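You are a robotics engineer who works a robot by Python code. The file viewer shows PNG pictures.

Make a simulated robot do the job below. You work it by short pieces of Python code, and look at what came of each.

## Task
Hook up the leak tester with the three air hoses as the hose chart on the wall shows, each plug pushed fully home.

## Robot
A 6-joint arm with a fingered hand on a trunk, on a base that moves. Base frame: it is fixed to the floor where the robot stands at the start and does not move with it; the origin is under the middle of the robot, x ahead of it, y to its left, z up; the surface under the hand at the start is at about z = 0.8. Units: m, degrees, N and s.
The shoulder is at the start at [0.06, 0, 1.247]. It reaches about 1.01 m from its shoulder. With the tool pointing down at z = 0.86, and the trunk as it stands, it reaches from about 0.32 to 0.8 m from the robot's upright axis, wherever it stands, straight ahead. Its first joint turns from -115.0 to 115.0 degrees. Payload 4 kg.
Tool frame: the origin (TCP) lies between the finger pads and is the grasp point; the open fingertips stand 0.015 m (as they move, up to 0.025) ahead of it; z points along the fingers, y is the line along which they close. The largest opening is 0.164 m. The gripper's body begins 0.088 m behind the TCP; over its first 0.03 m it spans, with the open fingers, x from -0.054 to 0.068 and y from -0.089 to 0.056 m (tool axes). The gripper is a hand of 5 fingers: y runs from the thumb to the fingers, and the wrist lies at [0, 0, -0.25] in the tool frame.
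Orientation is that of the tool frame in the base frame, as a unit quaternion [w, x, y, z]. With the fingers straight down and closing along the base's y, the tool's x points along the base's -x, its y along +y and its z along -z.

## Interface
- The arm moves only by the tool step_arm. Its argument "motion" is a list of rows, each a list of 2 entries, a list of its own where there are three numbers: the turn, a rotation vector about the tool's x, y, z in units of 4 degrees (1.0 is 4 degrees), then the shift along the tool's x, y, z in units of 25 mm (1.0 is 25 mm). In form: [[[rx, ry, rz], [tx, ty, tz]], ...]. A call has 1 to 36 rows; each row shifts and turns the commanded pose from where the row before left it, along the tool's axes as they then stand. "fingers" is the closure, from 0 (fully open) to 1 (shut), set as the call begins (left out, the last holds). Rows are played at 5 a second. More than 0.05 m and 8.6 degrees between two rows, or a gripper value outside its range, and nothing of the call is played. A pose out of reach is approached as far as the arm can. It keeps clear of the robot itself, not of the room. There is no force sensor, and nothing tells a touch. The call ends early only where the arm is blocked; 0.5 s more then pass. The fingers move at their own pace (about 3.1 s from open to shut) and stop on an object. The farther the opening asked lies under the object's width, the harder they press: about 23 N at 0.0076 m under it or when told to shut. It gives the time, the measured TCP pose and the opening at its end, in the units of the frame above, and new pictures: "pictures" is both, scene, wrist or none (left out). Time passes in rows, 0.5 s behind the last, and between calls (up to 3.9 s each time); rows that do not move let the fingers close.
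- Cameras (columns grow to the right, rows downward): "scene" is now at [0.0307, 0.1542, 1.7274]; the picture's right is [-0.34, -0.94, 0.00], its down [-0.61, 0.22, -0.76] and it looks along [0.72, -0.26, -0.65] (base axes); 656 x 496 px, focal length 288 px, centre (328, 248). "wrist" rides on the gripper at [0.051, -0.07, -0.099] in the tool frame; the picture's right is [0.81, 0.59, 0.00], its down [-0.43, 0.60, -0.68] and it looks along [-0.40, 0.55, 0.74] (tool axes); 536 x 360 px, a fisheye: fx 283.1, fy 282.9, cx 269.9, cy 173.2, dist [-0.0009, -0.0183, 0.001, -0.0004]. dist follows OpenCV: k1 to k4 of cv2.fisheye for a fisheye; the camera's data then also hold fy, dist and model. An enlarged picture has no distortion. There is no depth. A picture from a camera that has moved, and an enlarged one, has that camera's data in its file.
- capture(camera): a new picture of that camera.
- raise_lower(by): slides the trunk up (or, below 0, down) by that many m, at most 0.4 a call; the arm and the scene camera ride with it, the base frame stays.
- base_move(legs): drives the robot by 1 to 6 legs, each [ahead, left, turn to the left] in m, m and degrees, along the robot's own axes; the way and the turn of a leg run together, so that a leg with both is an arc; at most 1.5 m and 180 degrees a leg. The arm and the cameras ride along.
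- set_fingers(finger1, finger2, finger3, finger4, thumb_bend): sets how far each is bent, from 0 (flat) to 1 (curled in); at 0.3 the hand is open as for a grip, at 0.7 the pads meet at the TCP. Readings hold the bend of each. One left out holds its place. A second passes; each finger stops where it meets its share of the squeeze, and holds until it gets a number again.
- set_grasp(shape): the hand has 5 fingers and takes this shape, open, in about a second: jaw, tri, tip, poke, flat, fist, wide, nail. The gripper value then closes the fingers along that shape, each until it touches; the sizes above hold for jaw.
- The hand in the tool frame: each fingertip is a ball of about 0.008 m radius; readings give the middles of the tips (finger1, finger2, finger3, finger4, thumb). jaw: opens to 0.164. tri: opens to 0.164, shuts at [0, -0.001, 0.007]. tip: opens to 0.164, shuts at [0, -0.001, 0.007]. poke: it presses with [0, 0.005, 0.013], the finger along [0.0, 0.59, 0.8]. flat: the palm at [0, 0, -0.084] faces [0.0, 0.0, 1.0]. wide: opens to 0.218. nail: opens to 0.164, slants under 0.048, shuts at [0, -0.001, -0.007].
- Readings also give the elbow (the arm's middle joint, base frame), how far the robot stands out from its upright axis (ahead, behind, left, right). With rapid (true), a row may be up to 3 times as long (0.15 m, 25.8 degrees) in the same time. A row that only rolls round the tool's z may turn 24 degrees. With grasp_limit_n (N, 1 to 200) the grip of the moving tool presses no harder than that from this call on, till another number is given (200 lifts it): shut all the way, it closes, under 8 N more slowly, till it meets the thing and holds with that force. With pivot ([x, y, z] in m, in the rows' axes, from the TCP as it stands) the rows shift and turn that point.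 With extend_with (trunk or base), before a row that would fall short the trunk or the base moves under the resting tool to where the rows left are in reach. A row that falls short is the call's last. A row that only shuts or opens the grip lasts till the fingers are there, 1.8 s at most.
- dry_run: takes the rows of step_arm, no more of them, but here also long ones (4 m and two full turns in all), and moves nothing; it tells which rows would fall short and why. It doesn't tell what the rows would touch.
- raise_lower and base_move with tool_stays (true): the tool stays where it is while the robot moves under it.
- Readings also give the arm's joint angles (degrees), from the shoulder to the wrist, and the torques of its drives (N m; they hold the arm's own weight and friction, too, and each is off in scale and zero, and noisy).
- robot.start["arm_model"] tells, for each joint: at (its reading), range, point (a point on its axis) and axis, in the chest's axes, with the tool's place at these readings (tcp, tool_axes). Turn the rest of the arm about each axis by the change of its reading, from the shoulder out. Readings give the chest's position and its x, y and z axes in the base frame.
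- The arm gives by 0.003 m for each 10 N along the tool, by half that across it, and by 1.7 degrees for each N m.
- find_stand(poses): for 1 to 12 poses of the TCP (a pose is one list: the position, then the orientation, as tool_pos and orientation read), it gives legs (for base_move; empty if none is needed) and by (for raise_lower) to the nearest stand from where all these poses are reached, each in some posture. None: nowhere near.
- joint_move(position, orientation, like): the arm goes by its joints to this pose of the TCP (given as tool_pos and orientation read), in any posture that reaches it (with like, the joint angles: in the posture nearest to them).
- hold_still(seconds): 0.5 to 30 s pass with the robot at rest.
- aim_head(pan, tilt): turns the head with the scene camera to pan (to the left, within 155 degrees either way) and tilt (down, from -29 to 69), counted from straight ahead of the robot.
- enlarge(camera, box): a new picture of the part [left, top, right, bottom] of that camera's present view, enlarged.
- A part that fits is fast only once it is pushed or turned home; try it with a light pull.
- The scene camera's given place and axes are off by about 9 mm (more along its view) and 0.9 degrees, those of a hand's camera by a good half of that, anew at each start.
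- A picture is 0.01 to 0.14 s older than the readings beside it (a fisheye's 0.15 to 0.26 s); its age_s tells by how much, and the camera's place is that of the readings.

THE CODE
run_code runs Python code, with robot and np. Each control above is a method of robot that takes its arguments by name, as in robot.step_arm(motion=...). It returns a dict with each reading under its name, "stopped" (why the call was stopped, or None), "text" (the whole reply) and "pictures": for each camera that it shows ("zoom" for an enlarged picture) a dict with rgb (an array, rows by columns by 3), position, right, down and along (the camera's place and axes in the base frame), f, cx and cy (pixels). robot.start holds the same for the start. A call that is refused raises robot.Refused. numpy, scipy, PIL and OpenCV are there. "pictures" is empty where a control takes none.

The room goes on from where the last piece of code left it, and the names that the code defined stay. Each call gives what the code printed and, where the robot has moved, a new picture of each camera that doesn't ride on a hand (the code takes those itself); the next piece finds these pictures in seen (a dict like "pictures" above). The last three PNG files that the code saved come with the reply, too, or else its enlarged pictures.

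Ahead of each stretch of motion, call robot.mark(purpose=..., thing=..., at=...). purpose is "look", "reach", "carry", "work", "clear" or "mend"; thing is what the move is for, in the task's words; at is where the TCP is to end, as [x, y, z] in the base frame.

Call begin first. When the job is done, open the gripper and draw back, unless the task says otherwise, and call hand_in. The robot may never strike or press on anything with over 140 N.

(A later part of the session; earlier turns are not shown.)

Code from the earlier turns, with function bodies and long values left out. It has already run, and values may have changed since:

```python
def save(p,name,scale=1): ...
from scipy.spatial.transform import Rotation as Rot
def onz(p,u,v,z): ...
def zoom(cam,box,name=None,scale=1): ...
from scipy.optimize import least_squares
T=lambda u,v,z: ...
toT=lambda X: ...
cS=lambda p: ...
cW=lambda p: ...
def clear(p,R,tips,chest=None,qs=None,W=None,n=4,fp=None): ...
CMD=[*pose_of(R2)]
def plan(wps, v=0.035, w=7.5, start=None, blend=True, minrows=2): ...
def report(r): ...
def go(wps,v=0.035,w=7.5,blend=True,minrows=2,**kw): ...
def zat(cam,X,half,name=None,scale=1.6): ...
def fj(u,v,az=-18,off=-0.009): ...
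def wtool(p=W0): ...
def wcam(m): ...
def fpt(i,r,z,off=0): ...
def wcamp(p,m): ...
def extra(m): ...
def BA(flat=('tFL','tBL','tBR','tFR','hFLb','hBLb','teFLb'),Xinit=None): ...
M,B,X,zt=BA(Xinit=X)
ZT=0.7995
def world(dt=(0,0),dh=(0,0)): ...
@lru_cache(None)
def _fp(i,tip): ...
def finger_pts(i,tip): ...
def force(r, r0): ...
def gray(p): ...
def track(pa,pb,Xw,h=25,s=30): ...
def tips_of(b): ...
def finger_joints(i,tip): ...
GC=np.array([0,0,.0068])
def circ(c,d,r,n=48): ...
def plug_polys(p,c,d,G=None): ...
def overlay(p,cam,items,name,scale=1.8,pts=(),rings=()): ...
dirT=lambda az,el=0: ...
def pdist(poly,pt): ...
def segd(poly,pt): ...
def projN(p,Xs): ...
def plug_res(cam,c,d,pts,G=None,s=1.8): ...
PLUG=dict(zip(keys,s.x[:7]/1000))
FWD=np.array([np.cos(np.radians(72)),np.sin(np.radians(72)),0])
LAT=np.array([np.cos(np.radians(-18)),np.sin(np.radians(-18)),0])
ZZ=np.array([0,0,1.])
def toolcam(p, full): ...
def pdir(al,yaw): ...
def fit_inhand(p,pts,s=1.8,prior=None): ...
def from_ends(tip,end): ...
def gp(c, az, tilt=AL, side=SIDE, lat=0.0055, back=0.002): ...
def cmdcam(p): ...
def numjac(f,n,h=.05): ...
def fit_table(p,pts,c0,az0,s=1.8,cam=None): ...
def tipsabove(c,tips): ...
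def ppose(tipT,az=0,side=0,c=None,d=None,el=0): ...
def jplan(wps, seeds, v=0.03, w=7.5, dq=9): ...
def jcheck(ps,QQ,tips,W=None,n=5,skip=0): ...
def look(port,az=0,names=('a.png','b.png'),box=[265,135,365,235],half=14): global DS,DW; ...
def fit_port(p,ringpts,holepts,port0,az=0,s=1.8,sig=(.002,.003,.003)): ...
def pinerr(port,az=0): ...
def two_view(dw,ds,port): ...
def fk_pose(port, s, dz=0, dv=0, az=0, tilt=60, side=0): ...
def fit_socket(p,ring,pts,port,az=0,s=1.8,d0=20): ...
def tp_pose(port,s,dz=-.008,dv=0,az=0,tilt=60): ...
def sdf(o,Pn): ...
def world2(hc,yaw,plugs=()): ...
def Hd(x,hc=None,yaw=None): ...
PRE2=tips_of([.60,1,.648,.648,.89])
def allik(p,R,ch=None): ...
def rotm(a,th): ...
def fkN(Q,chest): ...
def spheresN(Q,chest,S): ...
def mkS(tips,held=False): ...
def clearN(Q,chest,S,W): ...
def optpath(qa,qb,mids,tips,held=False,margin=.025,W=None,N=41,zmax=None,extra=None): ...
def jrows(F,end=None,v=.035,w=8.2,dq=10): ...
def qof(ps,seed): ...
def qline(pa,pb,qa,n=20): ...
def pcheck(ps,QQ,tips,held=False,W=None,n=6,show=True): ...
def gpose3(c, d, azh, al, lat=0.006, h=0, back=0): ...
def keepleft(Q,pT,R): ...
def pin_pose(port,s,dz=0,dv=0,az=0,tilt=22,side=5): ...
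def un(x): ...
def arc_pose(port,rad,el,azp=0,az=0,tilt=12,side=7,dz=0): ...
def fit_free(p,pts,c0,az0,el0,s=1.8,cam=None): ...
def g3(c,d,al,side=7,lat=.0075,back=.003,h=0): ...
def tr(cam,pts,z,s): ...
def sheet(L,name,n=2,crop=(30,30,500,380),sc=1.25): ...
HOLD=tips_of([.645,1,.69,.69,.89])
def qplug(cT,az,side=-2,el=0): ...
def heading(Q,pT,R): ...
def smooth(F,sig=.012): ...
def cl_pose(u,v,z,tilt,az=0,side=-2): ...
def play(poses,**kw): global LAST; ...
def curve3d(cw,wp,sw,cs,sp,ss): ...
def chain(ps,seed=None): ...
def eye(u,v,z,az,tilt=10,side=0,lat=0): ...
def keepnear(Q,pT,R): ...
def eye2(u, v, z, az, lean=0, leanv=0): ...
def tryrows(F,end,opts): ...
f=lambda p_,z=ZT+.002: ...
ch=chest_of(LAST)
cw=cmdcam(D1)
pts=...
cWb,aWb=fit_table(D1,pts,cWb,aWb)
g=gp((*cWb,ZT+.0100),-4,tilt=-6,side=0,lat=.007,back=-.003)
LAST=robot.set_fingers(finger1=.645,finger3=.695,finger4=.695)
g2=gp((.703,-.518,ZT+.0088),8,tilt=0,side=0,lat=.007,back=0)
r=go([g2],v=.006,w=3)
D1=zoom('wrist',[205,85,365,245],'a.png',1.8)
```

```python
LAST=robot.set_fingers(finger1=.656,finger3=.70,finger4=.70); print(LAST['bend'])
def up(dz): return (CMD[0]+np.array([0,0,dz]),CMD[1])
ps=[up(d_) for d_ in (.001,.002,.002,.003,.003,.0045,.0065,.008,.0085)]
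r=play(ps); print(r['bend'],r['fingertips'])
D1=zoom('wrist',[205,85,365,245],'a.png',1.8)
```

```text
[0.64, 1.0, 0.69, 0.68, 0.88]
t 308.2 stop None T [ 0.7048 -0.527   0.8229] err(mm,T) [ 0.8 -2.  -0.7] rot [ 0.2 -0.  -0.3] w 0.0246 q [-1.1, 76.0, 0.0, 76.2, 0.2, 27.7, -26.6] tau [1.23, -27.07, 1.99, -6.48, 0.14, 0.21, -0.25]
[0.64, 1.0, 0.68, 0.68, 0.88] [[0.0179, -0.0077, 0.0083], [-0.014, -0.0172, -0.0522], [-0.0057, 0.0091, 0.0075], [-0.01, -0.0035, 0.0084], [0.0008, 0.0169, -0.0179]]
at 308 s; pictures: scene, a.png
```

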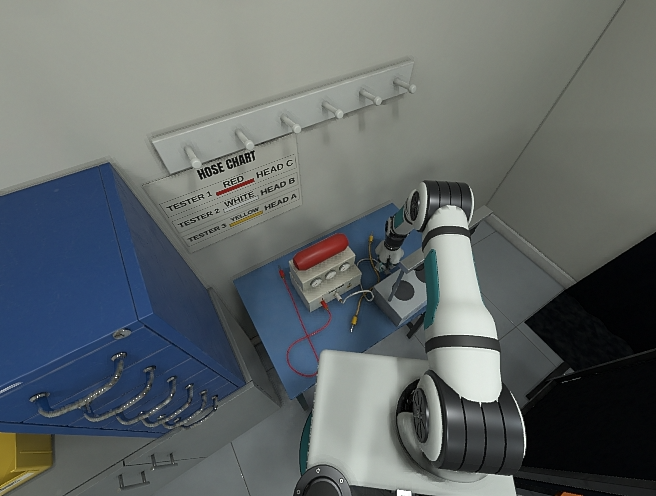

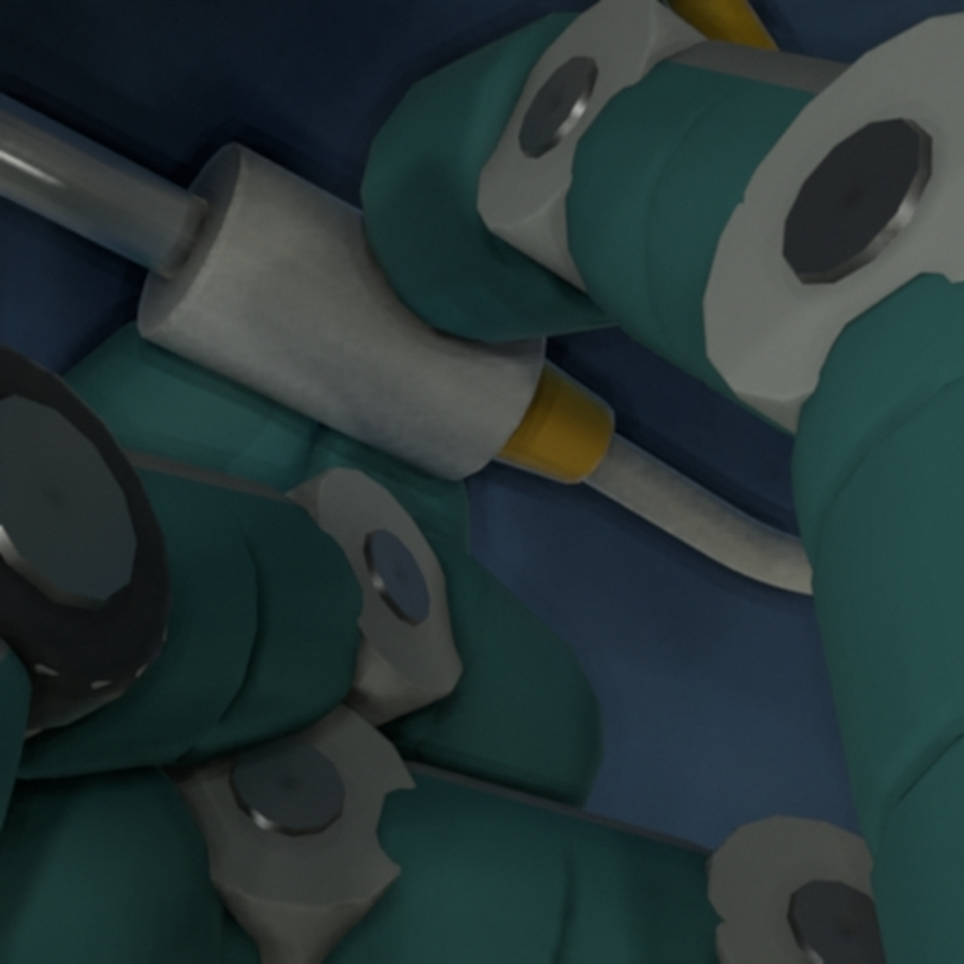

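```python
def fit_hand(p,pts,x0=(0,5,0,0,0),s=1.8):
    cam=wcamp(p,M['wrist'])
    def un(x): return GC+(x[0]*FWD+x[1]*LAT+x[2]*ZZ)/1000,pdir(x[3],x[4])
    f=lambda x: np.array(plug_res(cam,*un(x),pts,s=s))
    sol=least_squares(f,x0,loss='soft_l1',jac=lambda x:np.array([(f(x+e*.05)-f(x-e*.05))/.1 for e in np.eye(5)]).T)
    J=sol.jac; print('fwd,left,out(mm),alpha,yaw',sol.x.round(1),'sd',np.sqrt(np.diag(np.linalg.inv(J.T@J))).round(1),'maxres',np.abs(sol.fun).max().round(1))
    return (*un(sol.x),cam)
pts=dict(bar=[(236,143),(300,176),(358,208),(138,325),(150,342),(300,410),(450,477),(475,472),(543,350),(205,172),(143,290)],pin=[(5,97),(100,146),(195,193),(5,197),(80,234),(155,272)],fer=[(550,365),(608,405),(505,460),(570,482),(612,430),(600,468)])
cH,dH,cam=fit_hand(D1,pts,(0,5,0,0,180)); overlay(D1,cam,[(cH,dH)],'a.png')
print(tipsabove(cH,[LAST['fingertips'][i] for i in (0,2,3)]), toT(CMD[0]+CMD[1]@cH), toT(CMD[1]@dH))
```

```text
fwd,left,out(mm),alpha,yaw [ -4.6   7.1   2.2   3.  182.2] sd [0.2 0.3 0.5 1.3 0.8] maxres 2.6
[0.7, 1.5, 0.6] [ 0.6984 -0.5186  0.8146] [-0.9829 -0.1768  0.052 ]
at 308 s; pictures: a.png
```

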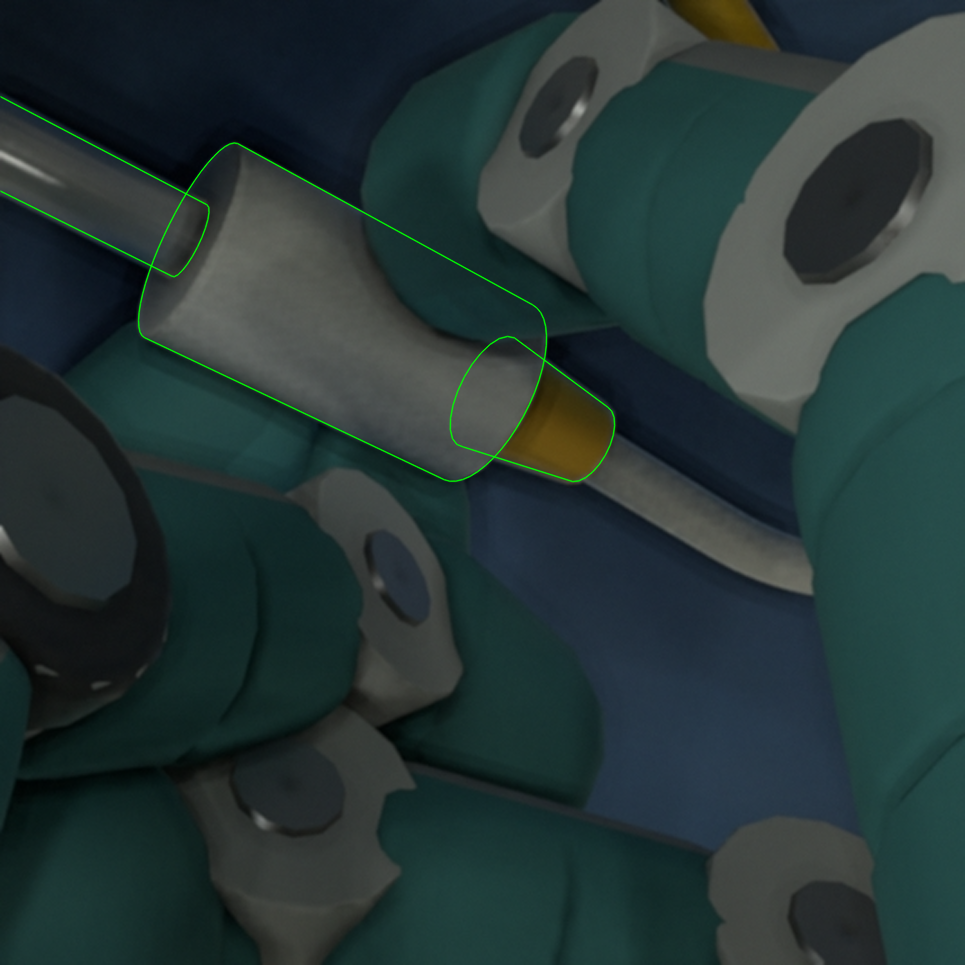

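```python
def place(cT,daz=0,R=None):
    # hand pose that puts the held plug's barrel centre at cT, turned by daz about the vertical
    R=Rot.from_euler('z',daz,degrees=True).as_matrix()@CMD[1] if R is None else R
    return (T(*cT)-R@cH,R)
p1=place((.7071,-.4884,.8150),3); p2=(p1[0]-np.array([0,0,.0036]),p1[1])
print(clear(*p2,HOLD,ch,LAST['joint angles'],n=8)[2])
robot.mark(purpose='carry',thing='white hose, free plug: rest it on the yellow hose for a deeper grip',at=p2[0].tolist())
r=play(plan([p1],v=.008)+[p2,p2]); print(r['bend'],r['fingertips'])
D1=zoom('wrist',[205,85,365,245],'a.png',1.8)
DS=zat('scene',T(.71,-.488,.81),14,'s.png',1.6)
```

```text
[('f1/table', 6), ('f4/table', 6), ('f3/table', 6), ('cam/head', 19), ('f5/head', 24), ('palm/head', 33), ('f5/table', 37), ('f1/tlow', 40)]
t 310.2 stop None T [ 0.714  -0.4965  0.8209] err(mm,T) [ 1.  -2.1  0.5] rot [ 0.1 -0.2 -0.3] w 0.0245 q [-4.1, 75.4, 0.0, 78.5, 0.7, 25.9, -27.0] tau [1.37, -26.87, 1.99, -6.0, 0.16, 0.21, -0.28]
[0.64, 1.0, 0.68, 0.68, 0.87] [[0.0175, -0.0065, 0.0078], [-0.014, -0.0172, -0.0522], [-0.0057, 0.0091, 0.0075], [-0.01, -0.0035, 0.0084], [0.0008, 0.0169, -0.0179]]
at 310 s; pictures: scene, a.png, s.png
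```

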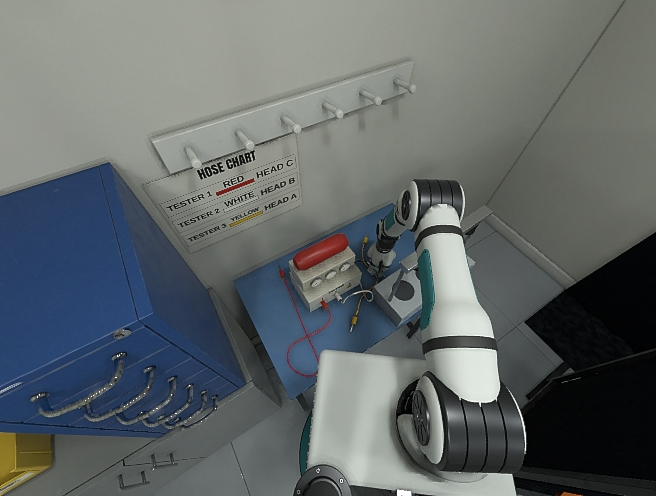

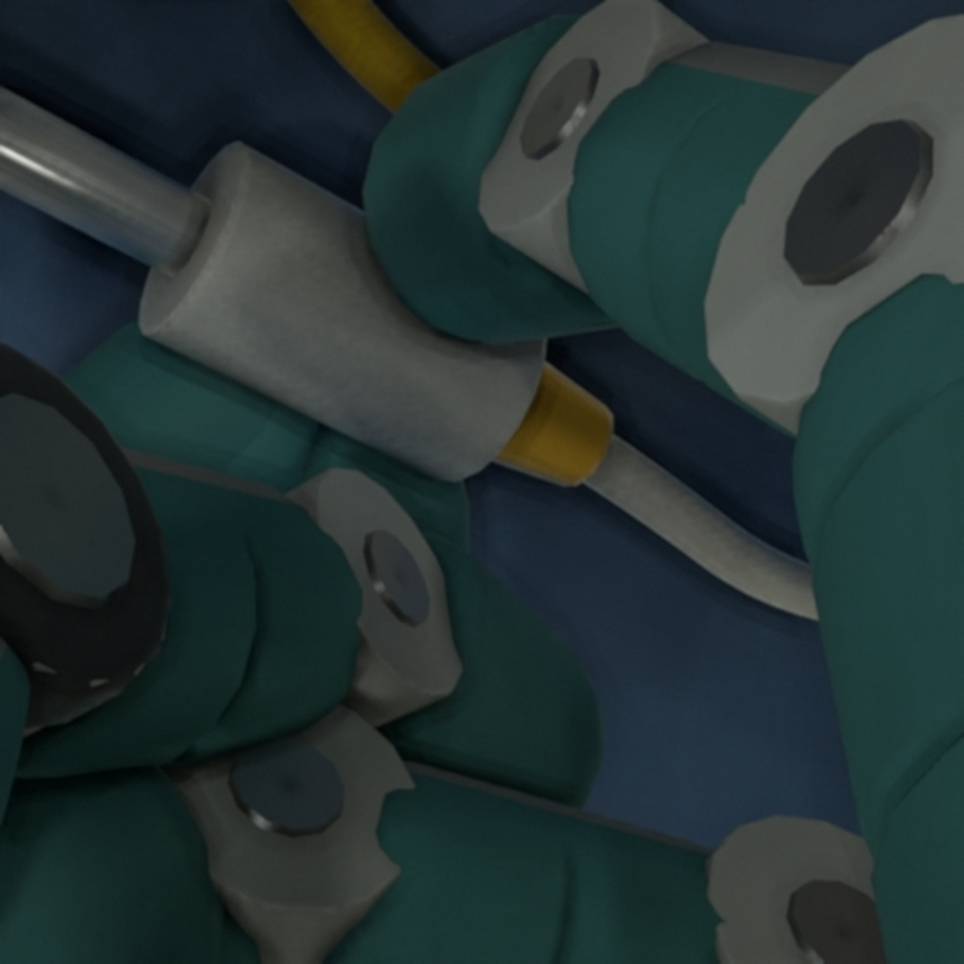

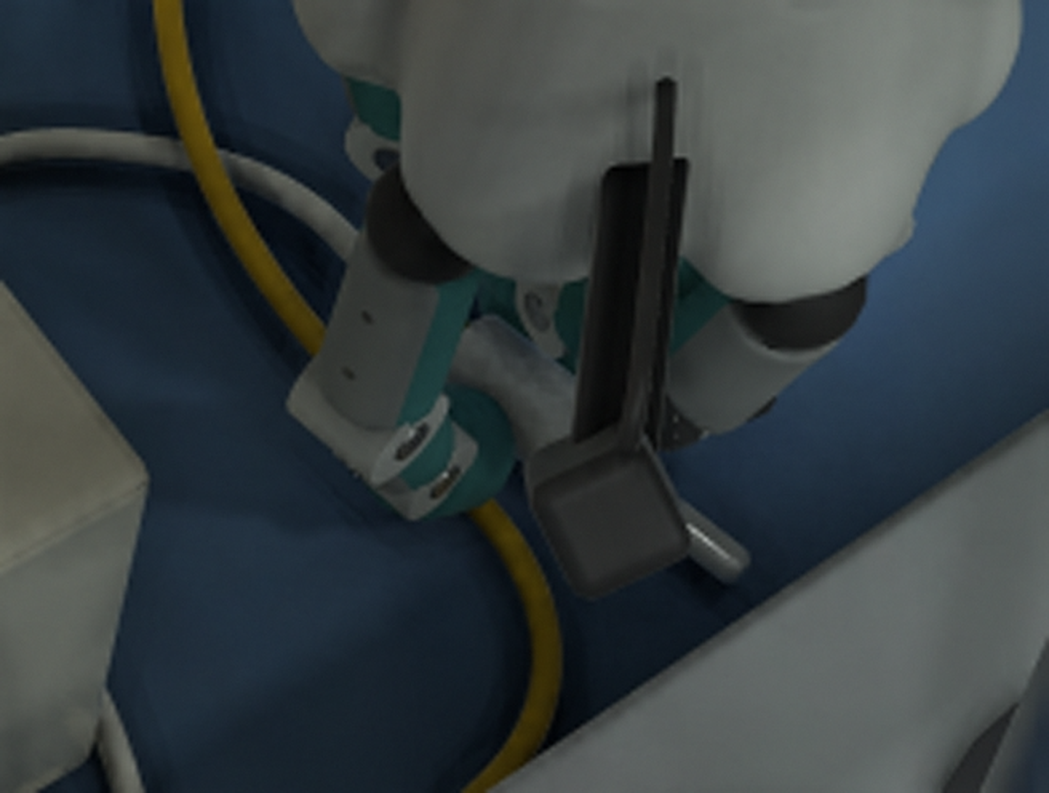

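```python
cs=cS(DS); f=lambda p_,z=ZT+.002: toT(onz(cs,*((np.array(p_)+.5)/1.6-.5),z))[:2].round(4).tolist()
print([f(p_) for p_ in [(170,30),(205,160),(255,260),(315,340),(485,510),(530,575),(547,660),(520,750)]])
print([f(p_,ZT+.006) for p_ in [(170,30),(205,160),(255,260),(315,340),(485,510),(530,575),(547,660),(520,750)]])
cw=cmdcam(D1); print([toT(onz(cw,*((np.array(p_)+.5)/1.8-.5),ZT+.002))[:2].round(4).tolist() for p_ in [(335,5),(415,85)]])
print([toT(CMD[0]+CMD[1]@np.array(LAST['fingertips'][i])).round(4) for i in(0,2,3)],toT(CMD[0]+CMD[1]@cH))
overlay(DS,cs,[(CMD[0]+CMD[1]@cH,CMD[1]@dH)],'s.png',scale=1.6,pts=[CMD[0]+CMD[1]@np.array(LAST['fingertips'][0])])
```

```text
[[0.8014, -0.4865], [0.7778, -0.4765], [0.758, -0.4722], [0.7407, -0.4716], [0.7013, -0.4761], [0.6881, -0.4751], [0.6746, -0.4682], [0.6642, -0.4549]]
[[0.7996, -0.4846], [0.776, -0.4747], [0.7563, -0.4704], [0.7391, -0.4698], [0.6998, -0.4743], [0.6867, -0.4733], [0.6733, -0.4664], [0.6629, -0.4532]]
[[0.6918, -0.4748], [0.7004, -0.4748]]
[array([ 0.7087, -0.4763,  0.8126]), array([ 0.7213, -0.5012,  0.8129]), array([ 0.7083, -0.5039,  0.812 ])] [ 0.7071 -0.4884  0.8114]
at 310 s; pictures: s.png
```

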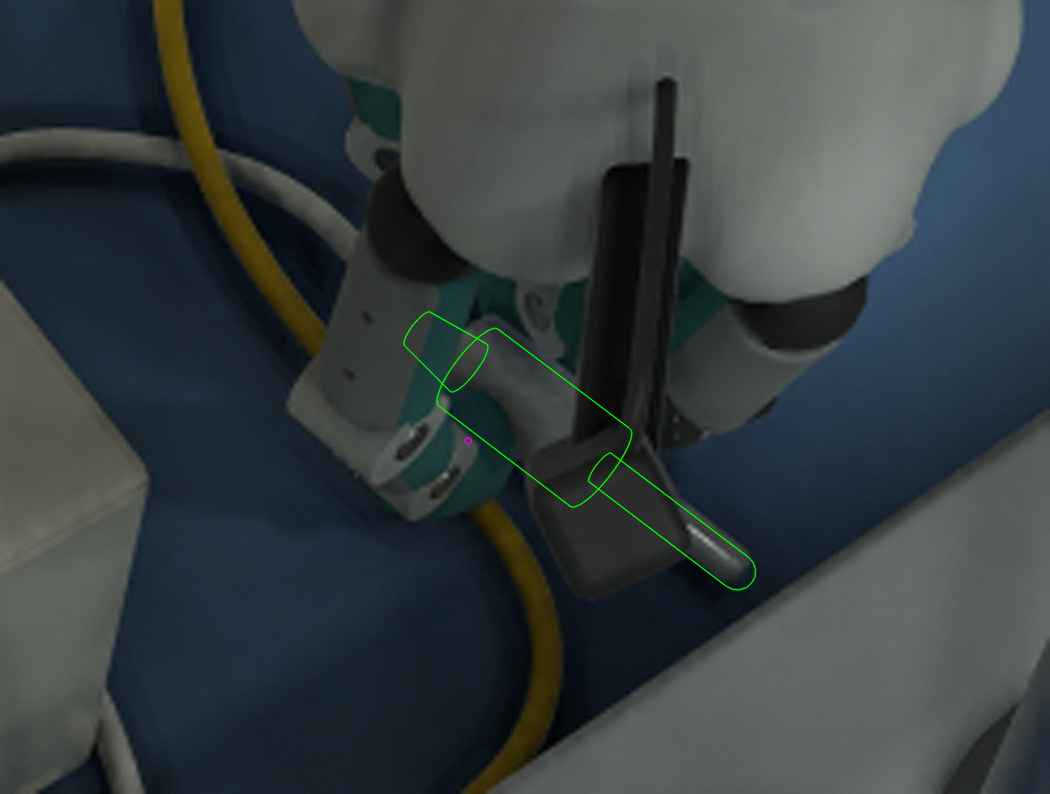

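```python
def held(cT,az,side=0,el=0):
    # hand pose for the held plug: barrel centre cT, heading az, hand rolled by side about the plug's axis (wrist toward the plug's right for side>0)
    d=dirT(az,el); n=np.array([0,0,1.]); n=n-d*(n@d); n/=np.linalg.norm(n); n=Rot.from_rotvec(d*np.radians(side)).apply(n)
    nh=-ZZ-dH*(-ZZ@dH); nh/=np.linalg.norm(nh)
    R=np.c_[d,n,np.cross(d,n)]@np.c_[dH,nh,np.cross(dH,nh)].T
    return (T(*cT)-R@cH,R)
uE=lambda v: .6361+(-.4525-v)*np.tan(np.radians(3.3))
h1=held((.705,-.490,.835),196,0,2); h2=held((.685,-.492,.885),232,-3); h3=held((.655,-.495,.912),262,-9); h4=held((uE(-.495)-.004,-.495,.905),273.3,-11)
print(toT(-h4[1][:,2]))
ps=plan([h1,h2,h3,h4],v=.014,w=6); QQ=chain(ps); ok=pcheck(ps,QQ,HOLD,held=True,n=8); print(QQ[::3].round(0))
```

```text
[ 0.1932 -0.0409  0.9803]
17 rows [('plug/table', (8, 0)), ('plug/head', (8, 16)), ('cam/padB', (16, 16)), ('f1/discA', (17, 16)), ('cam/padA', (22, 12)), ('f1/tlow', (40, 0)), ('cam/postL', (41, 4)), ('fore/bar', (49, 0))]
qmin [  -4.   62.    0.   79.   -7.   26. -102.] qmax [ -2.  75.   0.  91.   6.  39. -27.]
[[0.713, -0.495, 0.825], [0.707, -0.495, 0.854], [0.699, -0.494, 0.879], [0.687, -0.493, 0.9], [0.67, -0.493, 0.915], [0.646, -0.491, 0.914]]
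every row is in reach
[[  -4.   75.    0.   79.    0.   26.  -27.]
 [  -3.   70.    0.   84.    3.   26.  -41.]
 [  -2.   67.    0.   86.    5.   29.  -61.]
 [  -2.   64.    0.   88.    4.   33.  -78.]
 [  -2.   62.    0.   88.   -1.   38.  -91.]
 [  -2.   62.    0.   91.   -7.   38. -101.]]
at 310 s; pictures: scene
```

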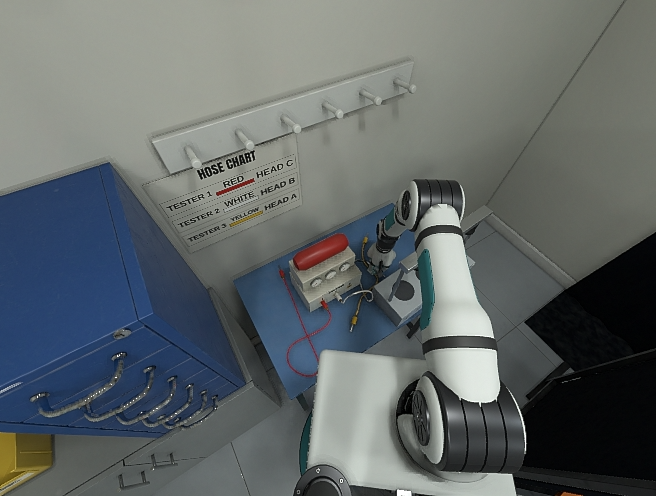

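```python
robot.mark(purpose='carry',thing='white hose, free plug: to the head\'s top edge for a deeper grip',at=h4[0].tolist())
r=play(ps,pictures='wrist'); save(r['pictures']['wrist'],'w.png',2); print(r['bend'],r['fingertips'])
D1=zoom('wrist',[205,85,365,245],'a.png',1.8)
DS=zat('scene',T(.67,-.43,.85),45,'s.png',1.6)
```

```text
t 313.9 stop None T [ 0.6437 -0.4915  0.913 ] err(mm,T) [ 0.5 -0.9  0.3] rot [-0.1  0.2  0.1] w 0.0245 q [-2.4, 61.8, 0.0, 90.6, -7.4, 38.4, -102.0] tau [0.89, -24.74, 2.05, -6.52, -0.01, 0.52, -0.22]
[0.64, 1.0, 0.68, 0.68, 0.89] [[0.0175, -0.0065, 0.0078], [-0.014, -0.0172, -0.0522], [-0.0057, 0.0091, 0.0075], [-0.01, -0.0035, 0.0084], [-0.0002, 0.0178, -0.0187]]
at 314 s; pictures: scene, w.png, a.png, s.png
```

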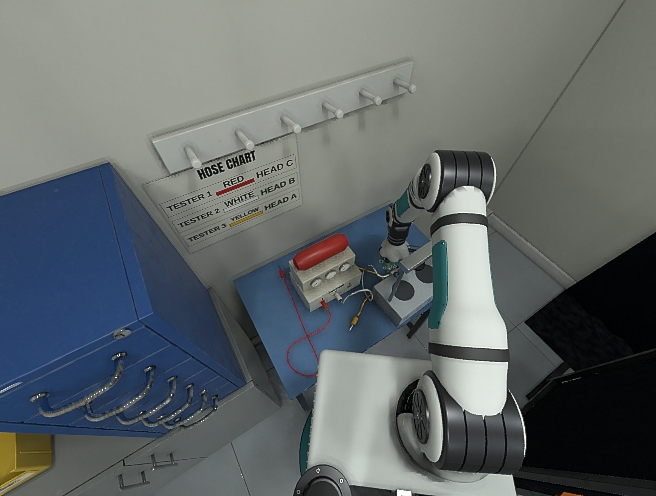

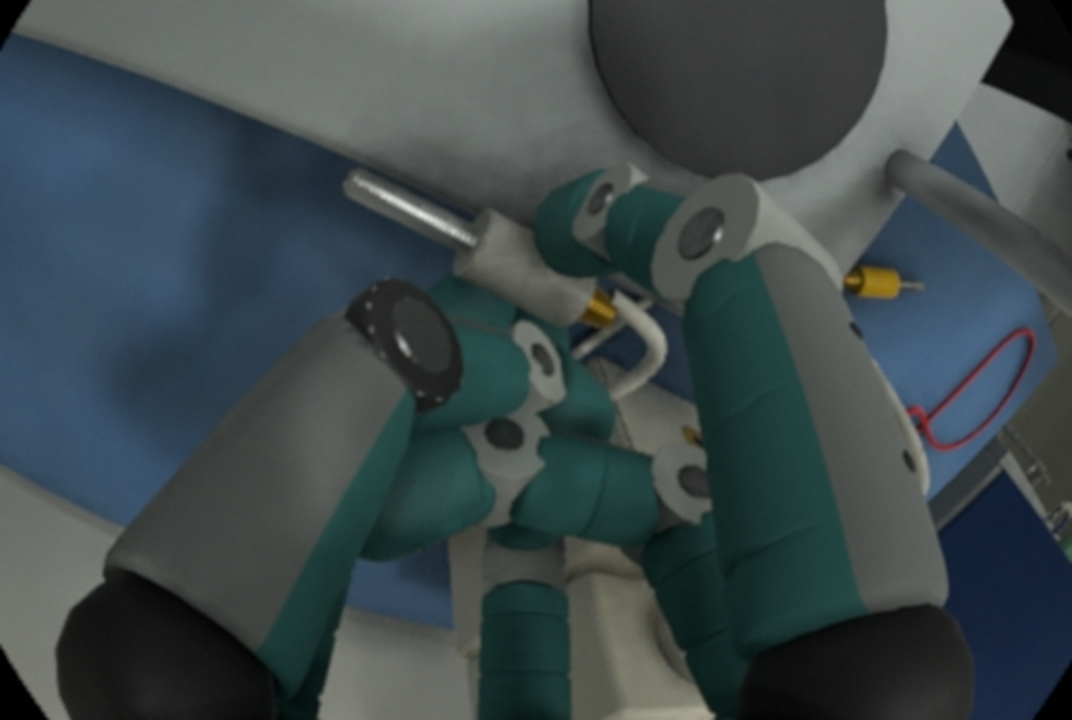

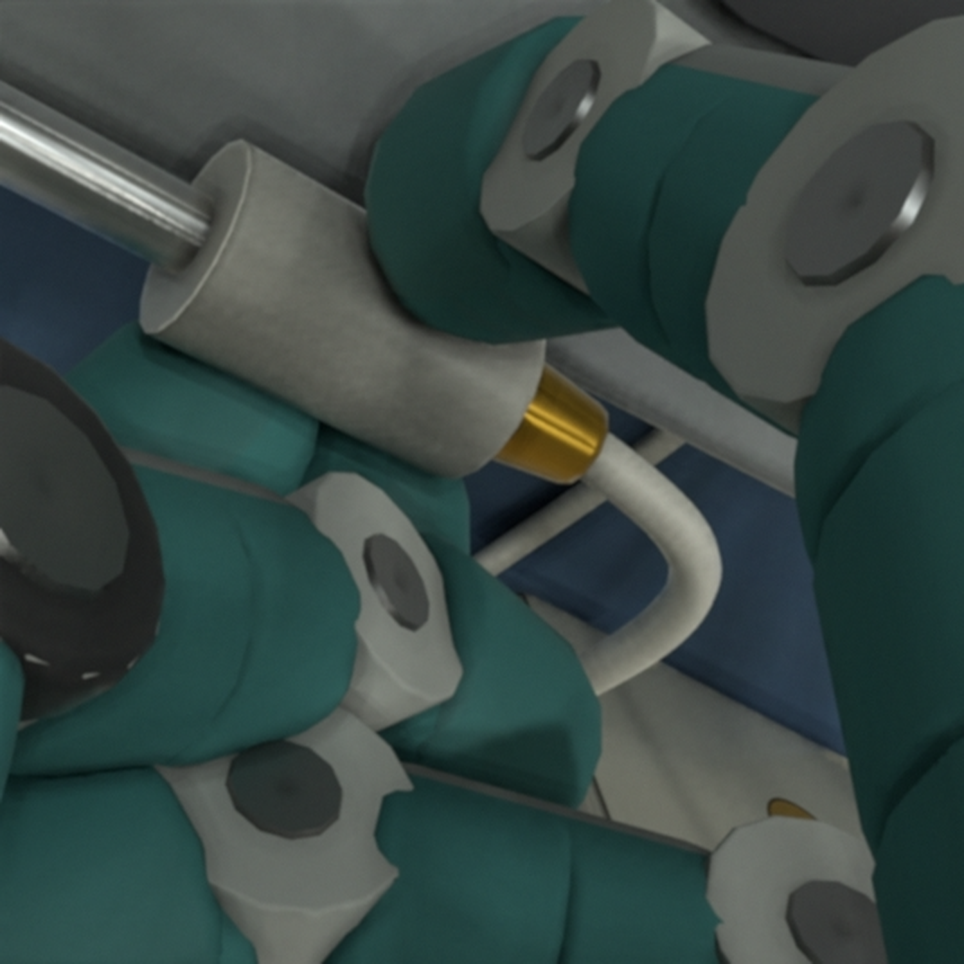

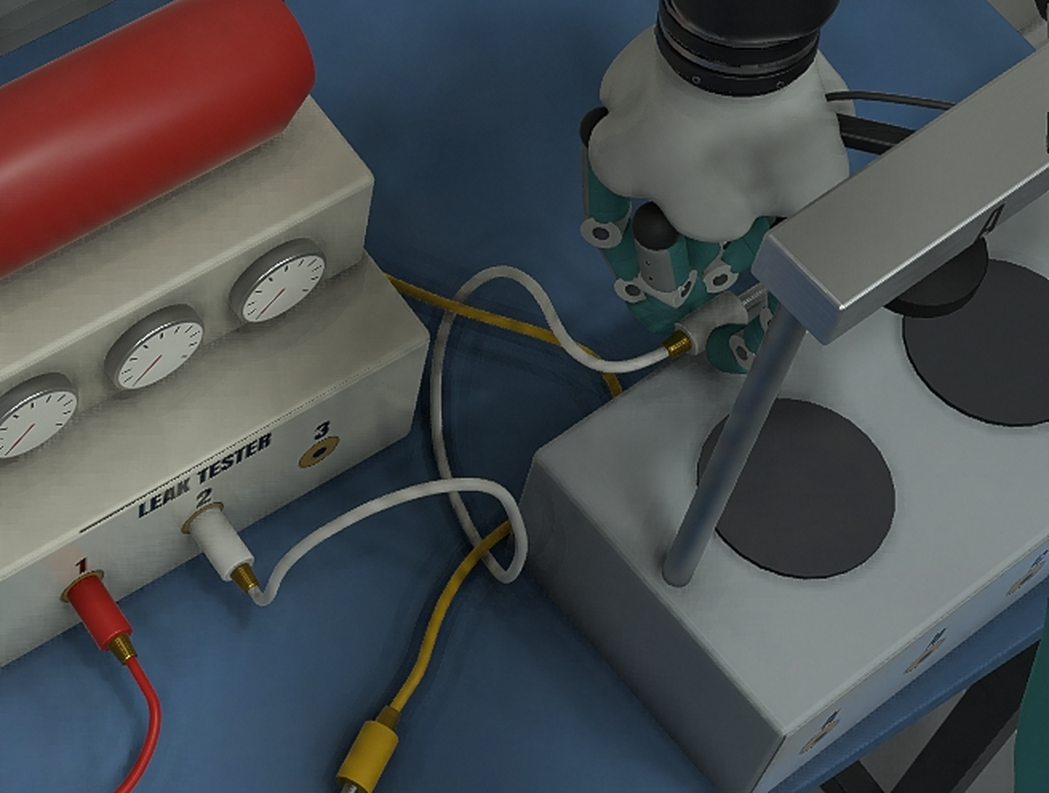

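```python
cw=cmdcam(D1)
for z in(.886,.889,.892): print(z,[toT(onz(cw,*((np.array(p_)+.5)/1.8-.5),z))[:2].round(4).tolist() for p_ in [(610,402),(680,436),(790,494)]])
D2=zoom('wrist',[60,10,220,170],'b.png',1.8)
cs=cS(DS)
for z in(.886,.889,.892): print(z,[toT(onz(cs,*((np.array(p_)+.5)/1.6-.5),z))[:2].round(4).tolist() for p_ in [(540,452),(610,404),(672,359)]])
pts=dict(bar=[(243,140),(300,174),(358,207),(139,320),(152,337),(300,407),(450,475),(475,470),(544,350),(205,170),(143,287)],pin=[(5,83),(100,135),(195,186),(5,187),(80,226),(155,266)],fer=[(550,368),(604,408),(505,460),(568,483),(607,432),(596,468)])
cH,dH,cam=fit_hand(D1,pts,(-4,7,2,3,182)); print(toT(CMD[0]+CMD[1]@cH), toT(CMD[1]@dH))
```

```text
0.886 [[0.6349, -0.4601], [0.6341, -0.4514], [0.6332, -0.4365]]
0.889 [[0.634, -0.462], [0.6332, -0.4535], [0.6323, -0.4389]]
0.892 [[0.6331, -0.4639], [0.6323, -0.4556], [0.6315, -0.4414]]
0.886 [[0.6323, -0.405], [0.6349, -0.4435], [0.6381, -0.4792]]
0.889 [[0.6314, -0.4037], [0.6339, -0.4421], [0.6371, -0.4777]]
0.892 [[0.6304, -0.4024], [0.6329, -0.4407], [0.6361, -0.4762]]
fwd,left,out(mm),alpha,yaw [ -4.5   7.    2.6   3.3 180.9] sd [0.2 0.2 0.4 1.1 0.6] maxres 3.0
[ 0.6345 -0.4949  0.9046] [ 0.0358 -0.9993  0.0097]
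at 314 s; pictures: b.png
```

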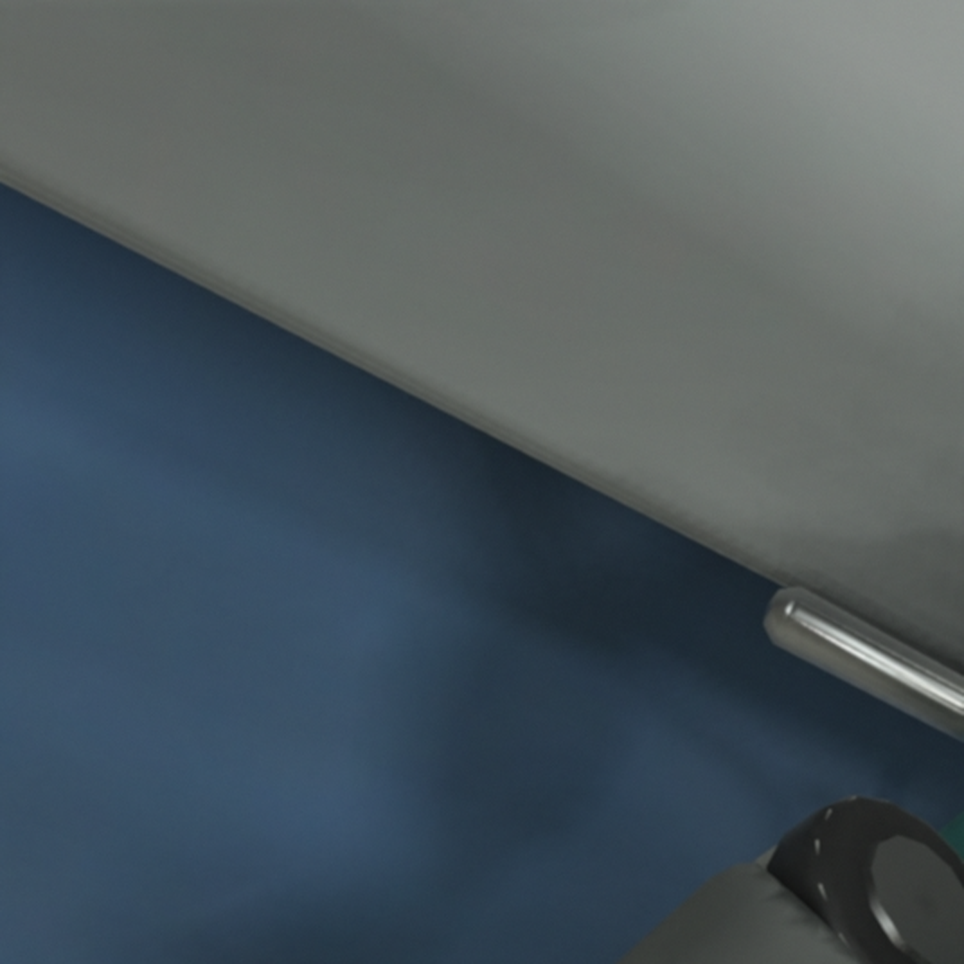

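```python
r0=LAST
s1=held((.6325,-.495,.899),273.3,-11); s2=held((.6325,-.495,.8945),273.3,-11)
robot.mark(purpose='work',thing='white plug: seat it deeper in the fingers on the edge',at=s2[0].tolist())
r=play([s1,s2,s2]); print(r['bend'],r['fingertips'],force(r,r0))
D1=zoom('wrist',[205,85,365,245],'a.png',1.8)
```

```text
t 315.6 stop None T [ 0.6422 -0.492   0.9036] err(mm,T) [ 1.2 -1.3  0.9] rot [-0.2  0.3 -0.3] w 0.0244 q [-2.2, 63.0, 0.0, 90.0, -7.3, 37.9, -103.2] tau [0.99, -23.82, 2.05, -6.27, 0.16, -0.3, -0.21]
[0.64, 1.0, 0.69, 0.69, 0.87] [[0.0201, -0.0048, 0.0053], [-0.014, -0.0172, -0.0522], [-0.0047, 0.0086, 0.0065], [-0.009, -0.0043, 0.0061], [-0.0005, 0.017, -0.0192]] [ 1.8 -0.8 -4.8]
at 316 s; pictures: scene, a.png
```

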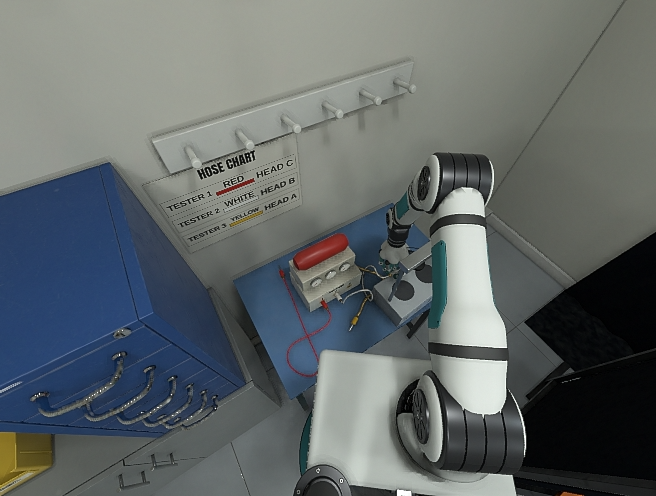

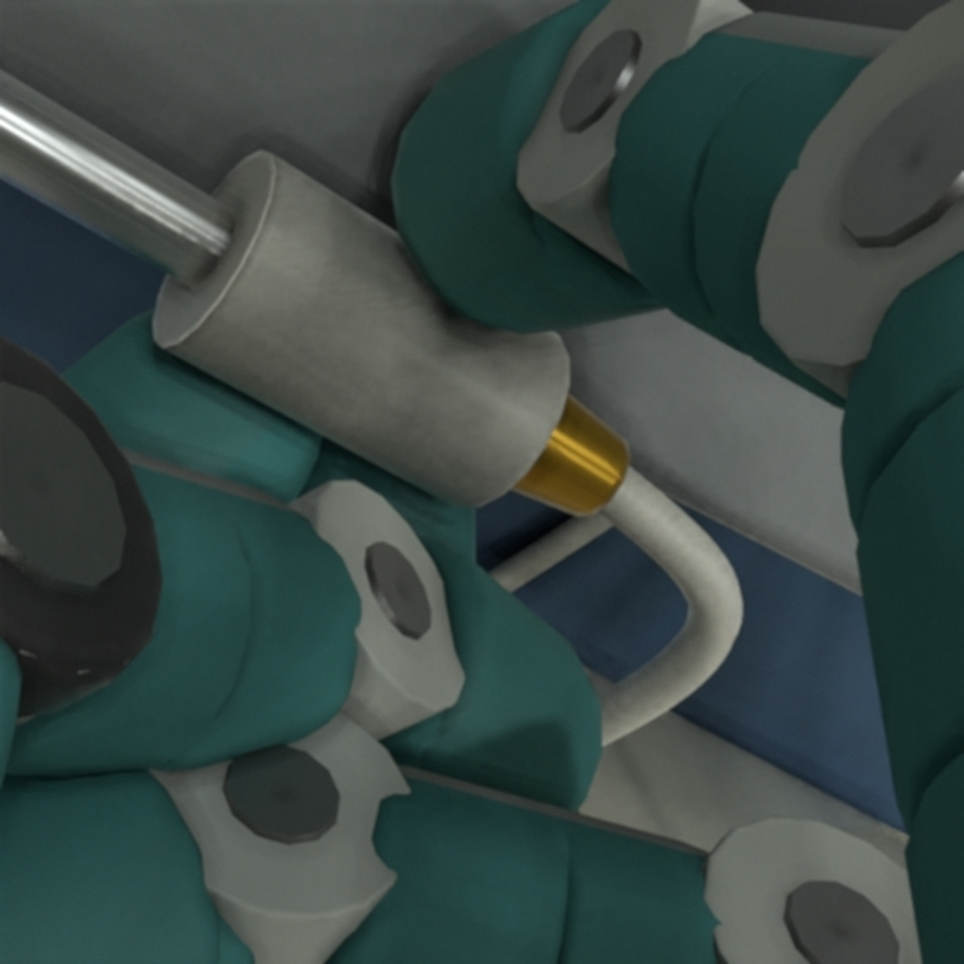

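```python
LAST=robot.set_fingers(finger1=.622,finger3=.69,finger4=.69); print(LAST['bend'],LAST['fingertips']); report(LAST)
D2=zoom('wrist',[205,85,365,245],'b.png',1.8)
s3=(CMD[0]+CMD[1][:,2]*.0012+dirT(273.3)*.002,CMD[1])
r=play([s3,s3]); print(force(r,r0))
LAST=robot.set_fingers(finger1=.652,finger3=.70,finger4=.70); print(LAST['bend'],LAST['fingertips']); report(LAST)
D1=zoom('wrist',[205,85,365,245],'a.png',1.8)
```

```text
[0.62, 1.0, 0.68, 0.68, 0.89] [[0.0232, -0.0069, 0.0076], [-0.014, -0.0172, -0.0522], [-0.0065, 0.0094, 0.0068], [-0.0108, -0.0037, 0.0074], [-0.0003, 0.0184, -0.0199]]
t 316.9 stop None T [ 0.6418 -0.492   0.9041] err(mm,T) [ 0.8 -1.4  1.4] rot [-0.2  0.3 -0.3] w 0.0288 q [-2.2, 63.0, 0.0, 90.1, -7.3, 37.9, -103.1] tau [0.28, -23.55, 2.0, -6.56, 0.29, -0.32, -0.24]
t 317.9 stop None T [ 0.6421 -0.4932  0.9023] err(mm,T) [ 1.2 -0.6  0.8] rot [-0.2  0.3 -0.4] w 0.0258 q [-2.0, 63.3, 0.0, 89.7, -7.2, 37.9, -103.3] tau [1.71, -24.65, 2.07, -6.23, -0.19, -0.04, -0.3]
[ 0.3 -2.  -2.8]
[0.64, 1.0, 0.68, 0.68, 0.87] [[0.0192, -0.0063, 0.0071], [-0.014, -0.0162, -0.0517], [-0.0061, 0.0093, 0.0085], [-0.0102, -0.0035, 0.0079], [0.0008, 0.0164, -0.0183]]
t 319.3 stop None T [ 0.64   -0.4946  0.9047] err(mm,T) [-0.9 -2.   3.2] rot [-0.2  0.8 -0.4] w 0.0249 q [-2.0, 63.2, 0.0, 89.5, -7.6, 38.6, -103.0] tau [0.14, -22.2, 2.09, -6.61, 0.58, -1.19, -0.31]
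at 319 s; pictures: scene, b.png, a.png
```

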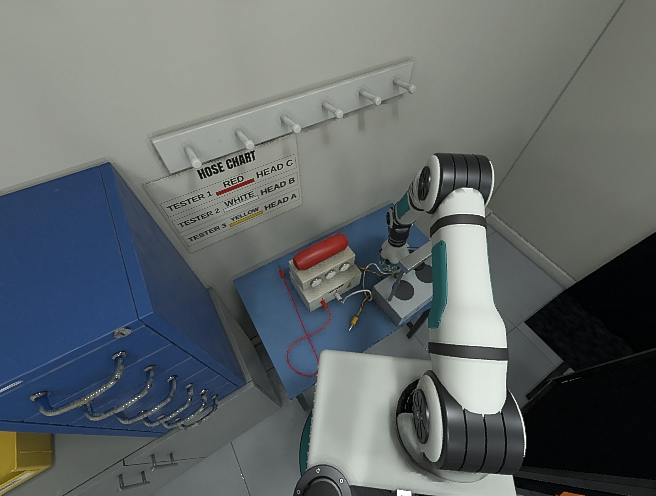

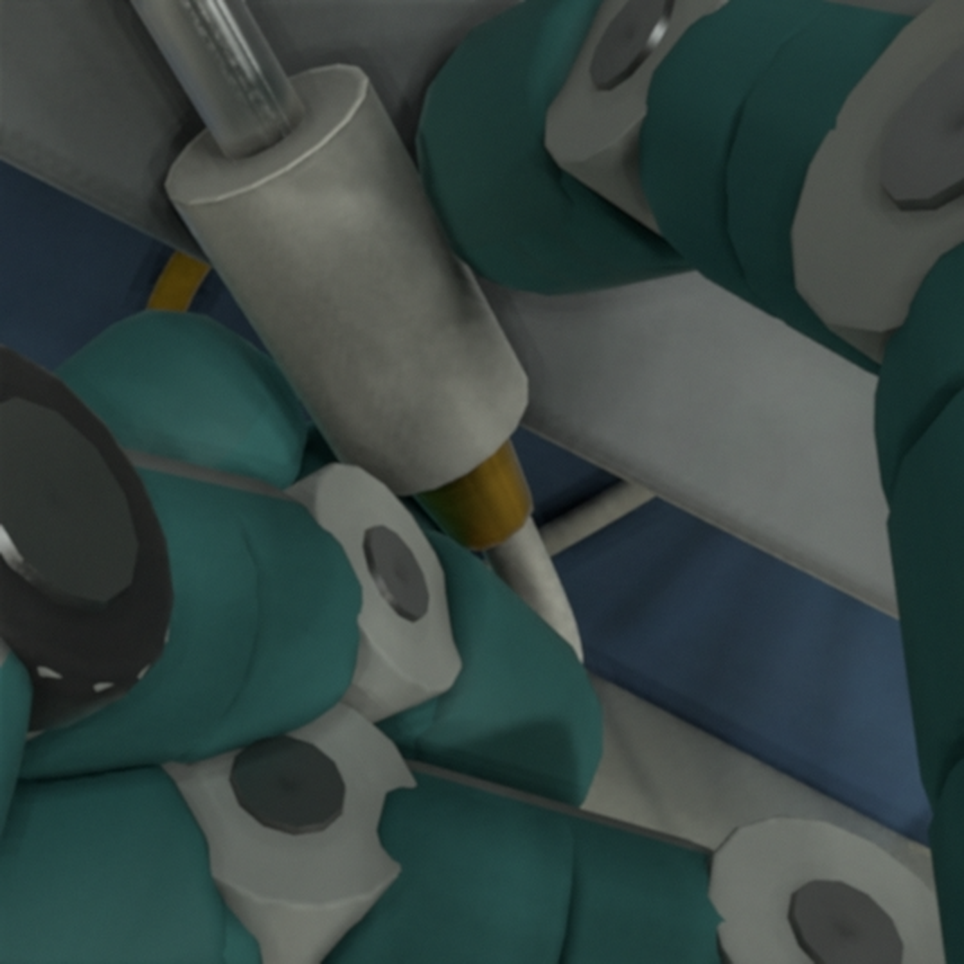

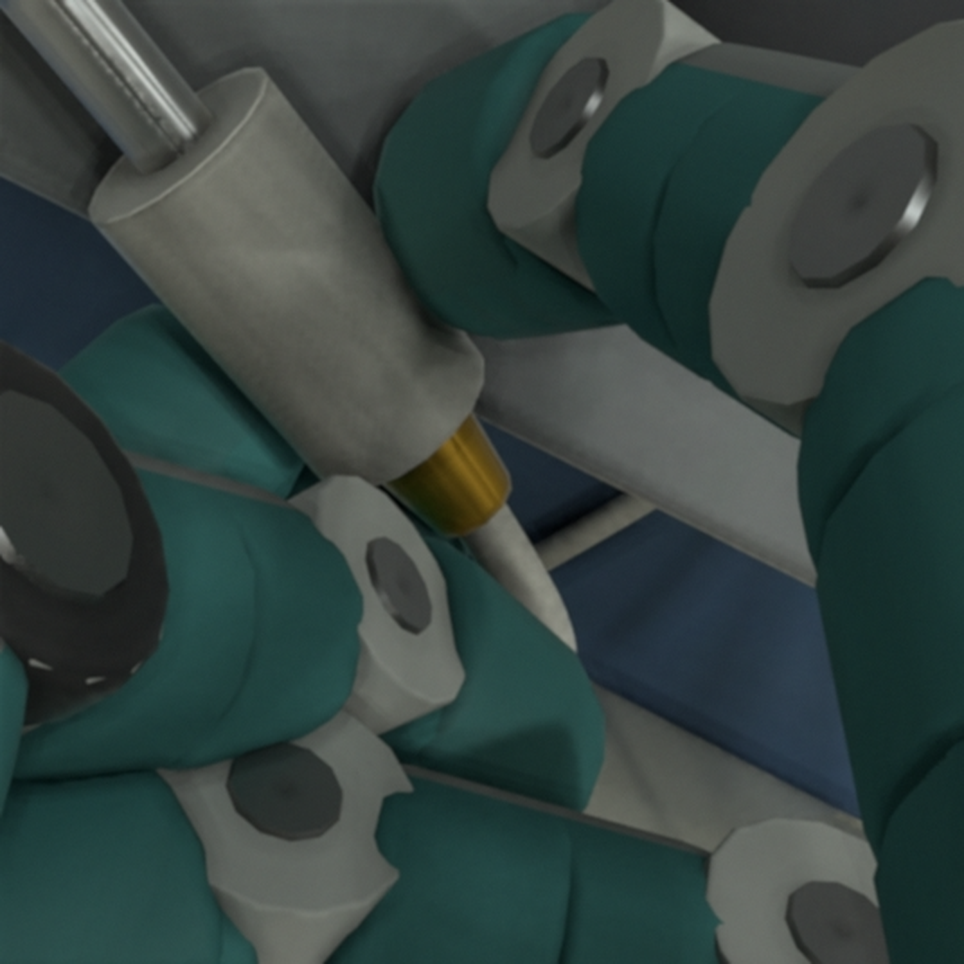

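```python
pts=dict(bar=[(262,68),(315,135),(368,203),(90,215),(180,322),(330,478),(385,485),(482,375),(480,350),(215,82),(110,172)],pin=[(95,3),(150,62),(200,110),(15,5),(75,90),(130,160)],fer=[(476,420),(508,478),(392,488),(450,535),(500,510)])
cH,dH,cam=fit_hand(D1,pts,(-4,7,0,3,160)); overlay(D1,cam,[(cH,dH)],'a.png')
print(toT(CMD[0]+CMD[1]@cH), toT(CMD[1]@dH))
for i in(0,2,3):
    t_=np.array(LAST['fingertips'][i])-cH; ax=t_@dH; rad=t_-ax*dH; print(i,'axial',round(ax*1000,1),'lat',round(rad@LAT*1000,1),'out',round(rad@ZZ*1000,1),'dist',round(np.linalg.norm(rad)*1000,1))
DS=zat('scene',T(.635,-.49,.89),14,'s.png',1.6)
```

```text
fwd,left,out(mm),alpha,yaw [-10.4   9.3  -1.4  -3.5 161.1] sd [0.1 0.3 0.6 1.4 0.6] maxres 8.4
[ 0.6311 -0.5031  0.8974] [-0.2986 -0.9533 -0.0455]
0 axial -6.2 lat 12.9 out 2.0 dist 13.8
2 axial -22.1 lat -10.8 out 4.3 dist 12.2
3 axial -9.4 lat -14.9 out 3.0 dist 16.0
at 319 s; pictures: a.png, s.png
```

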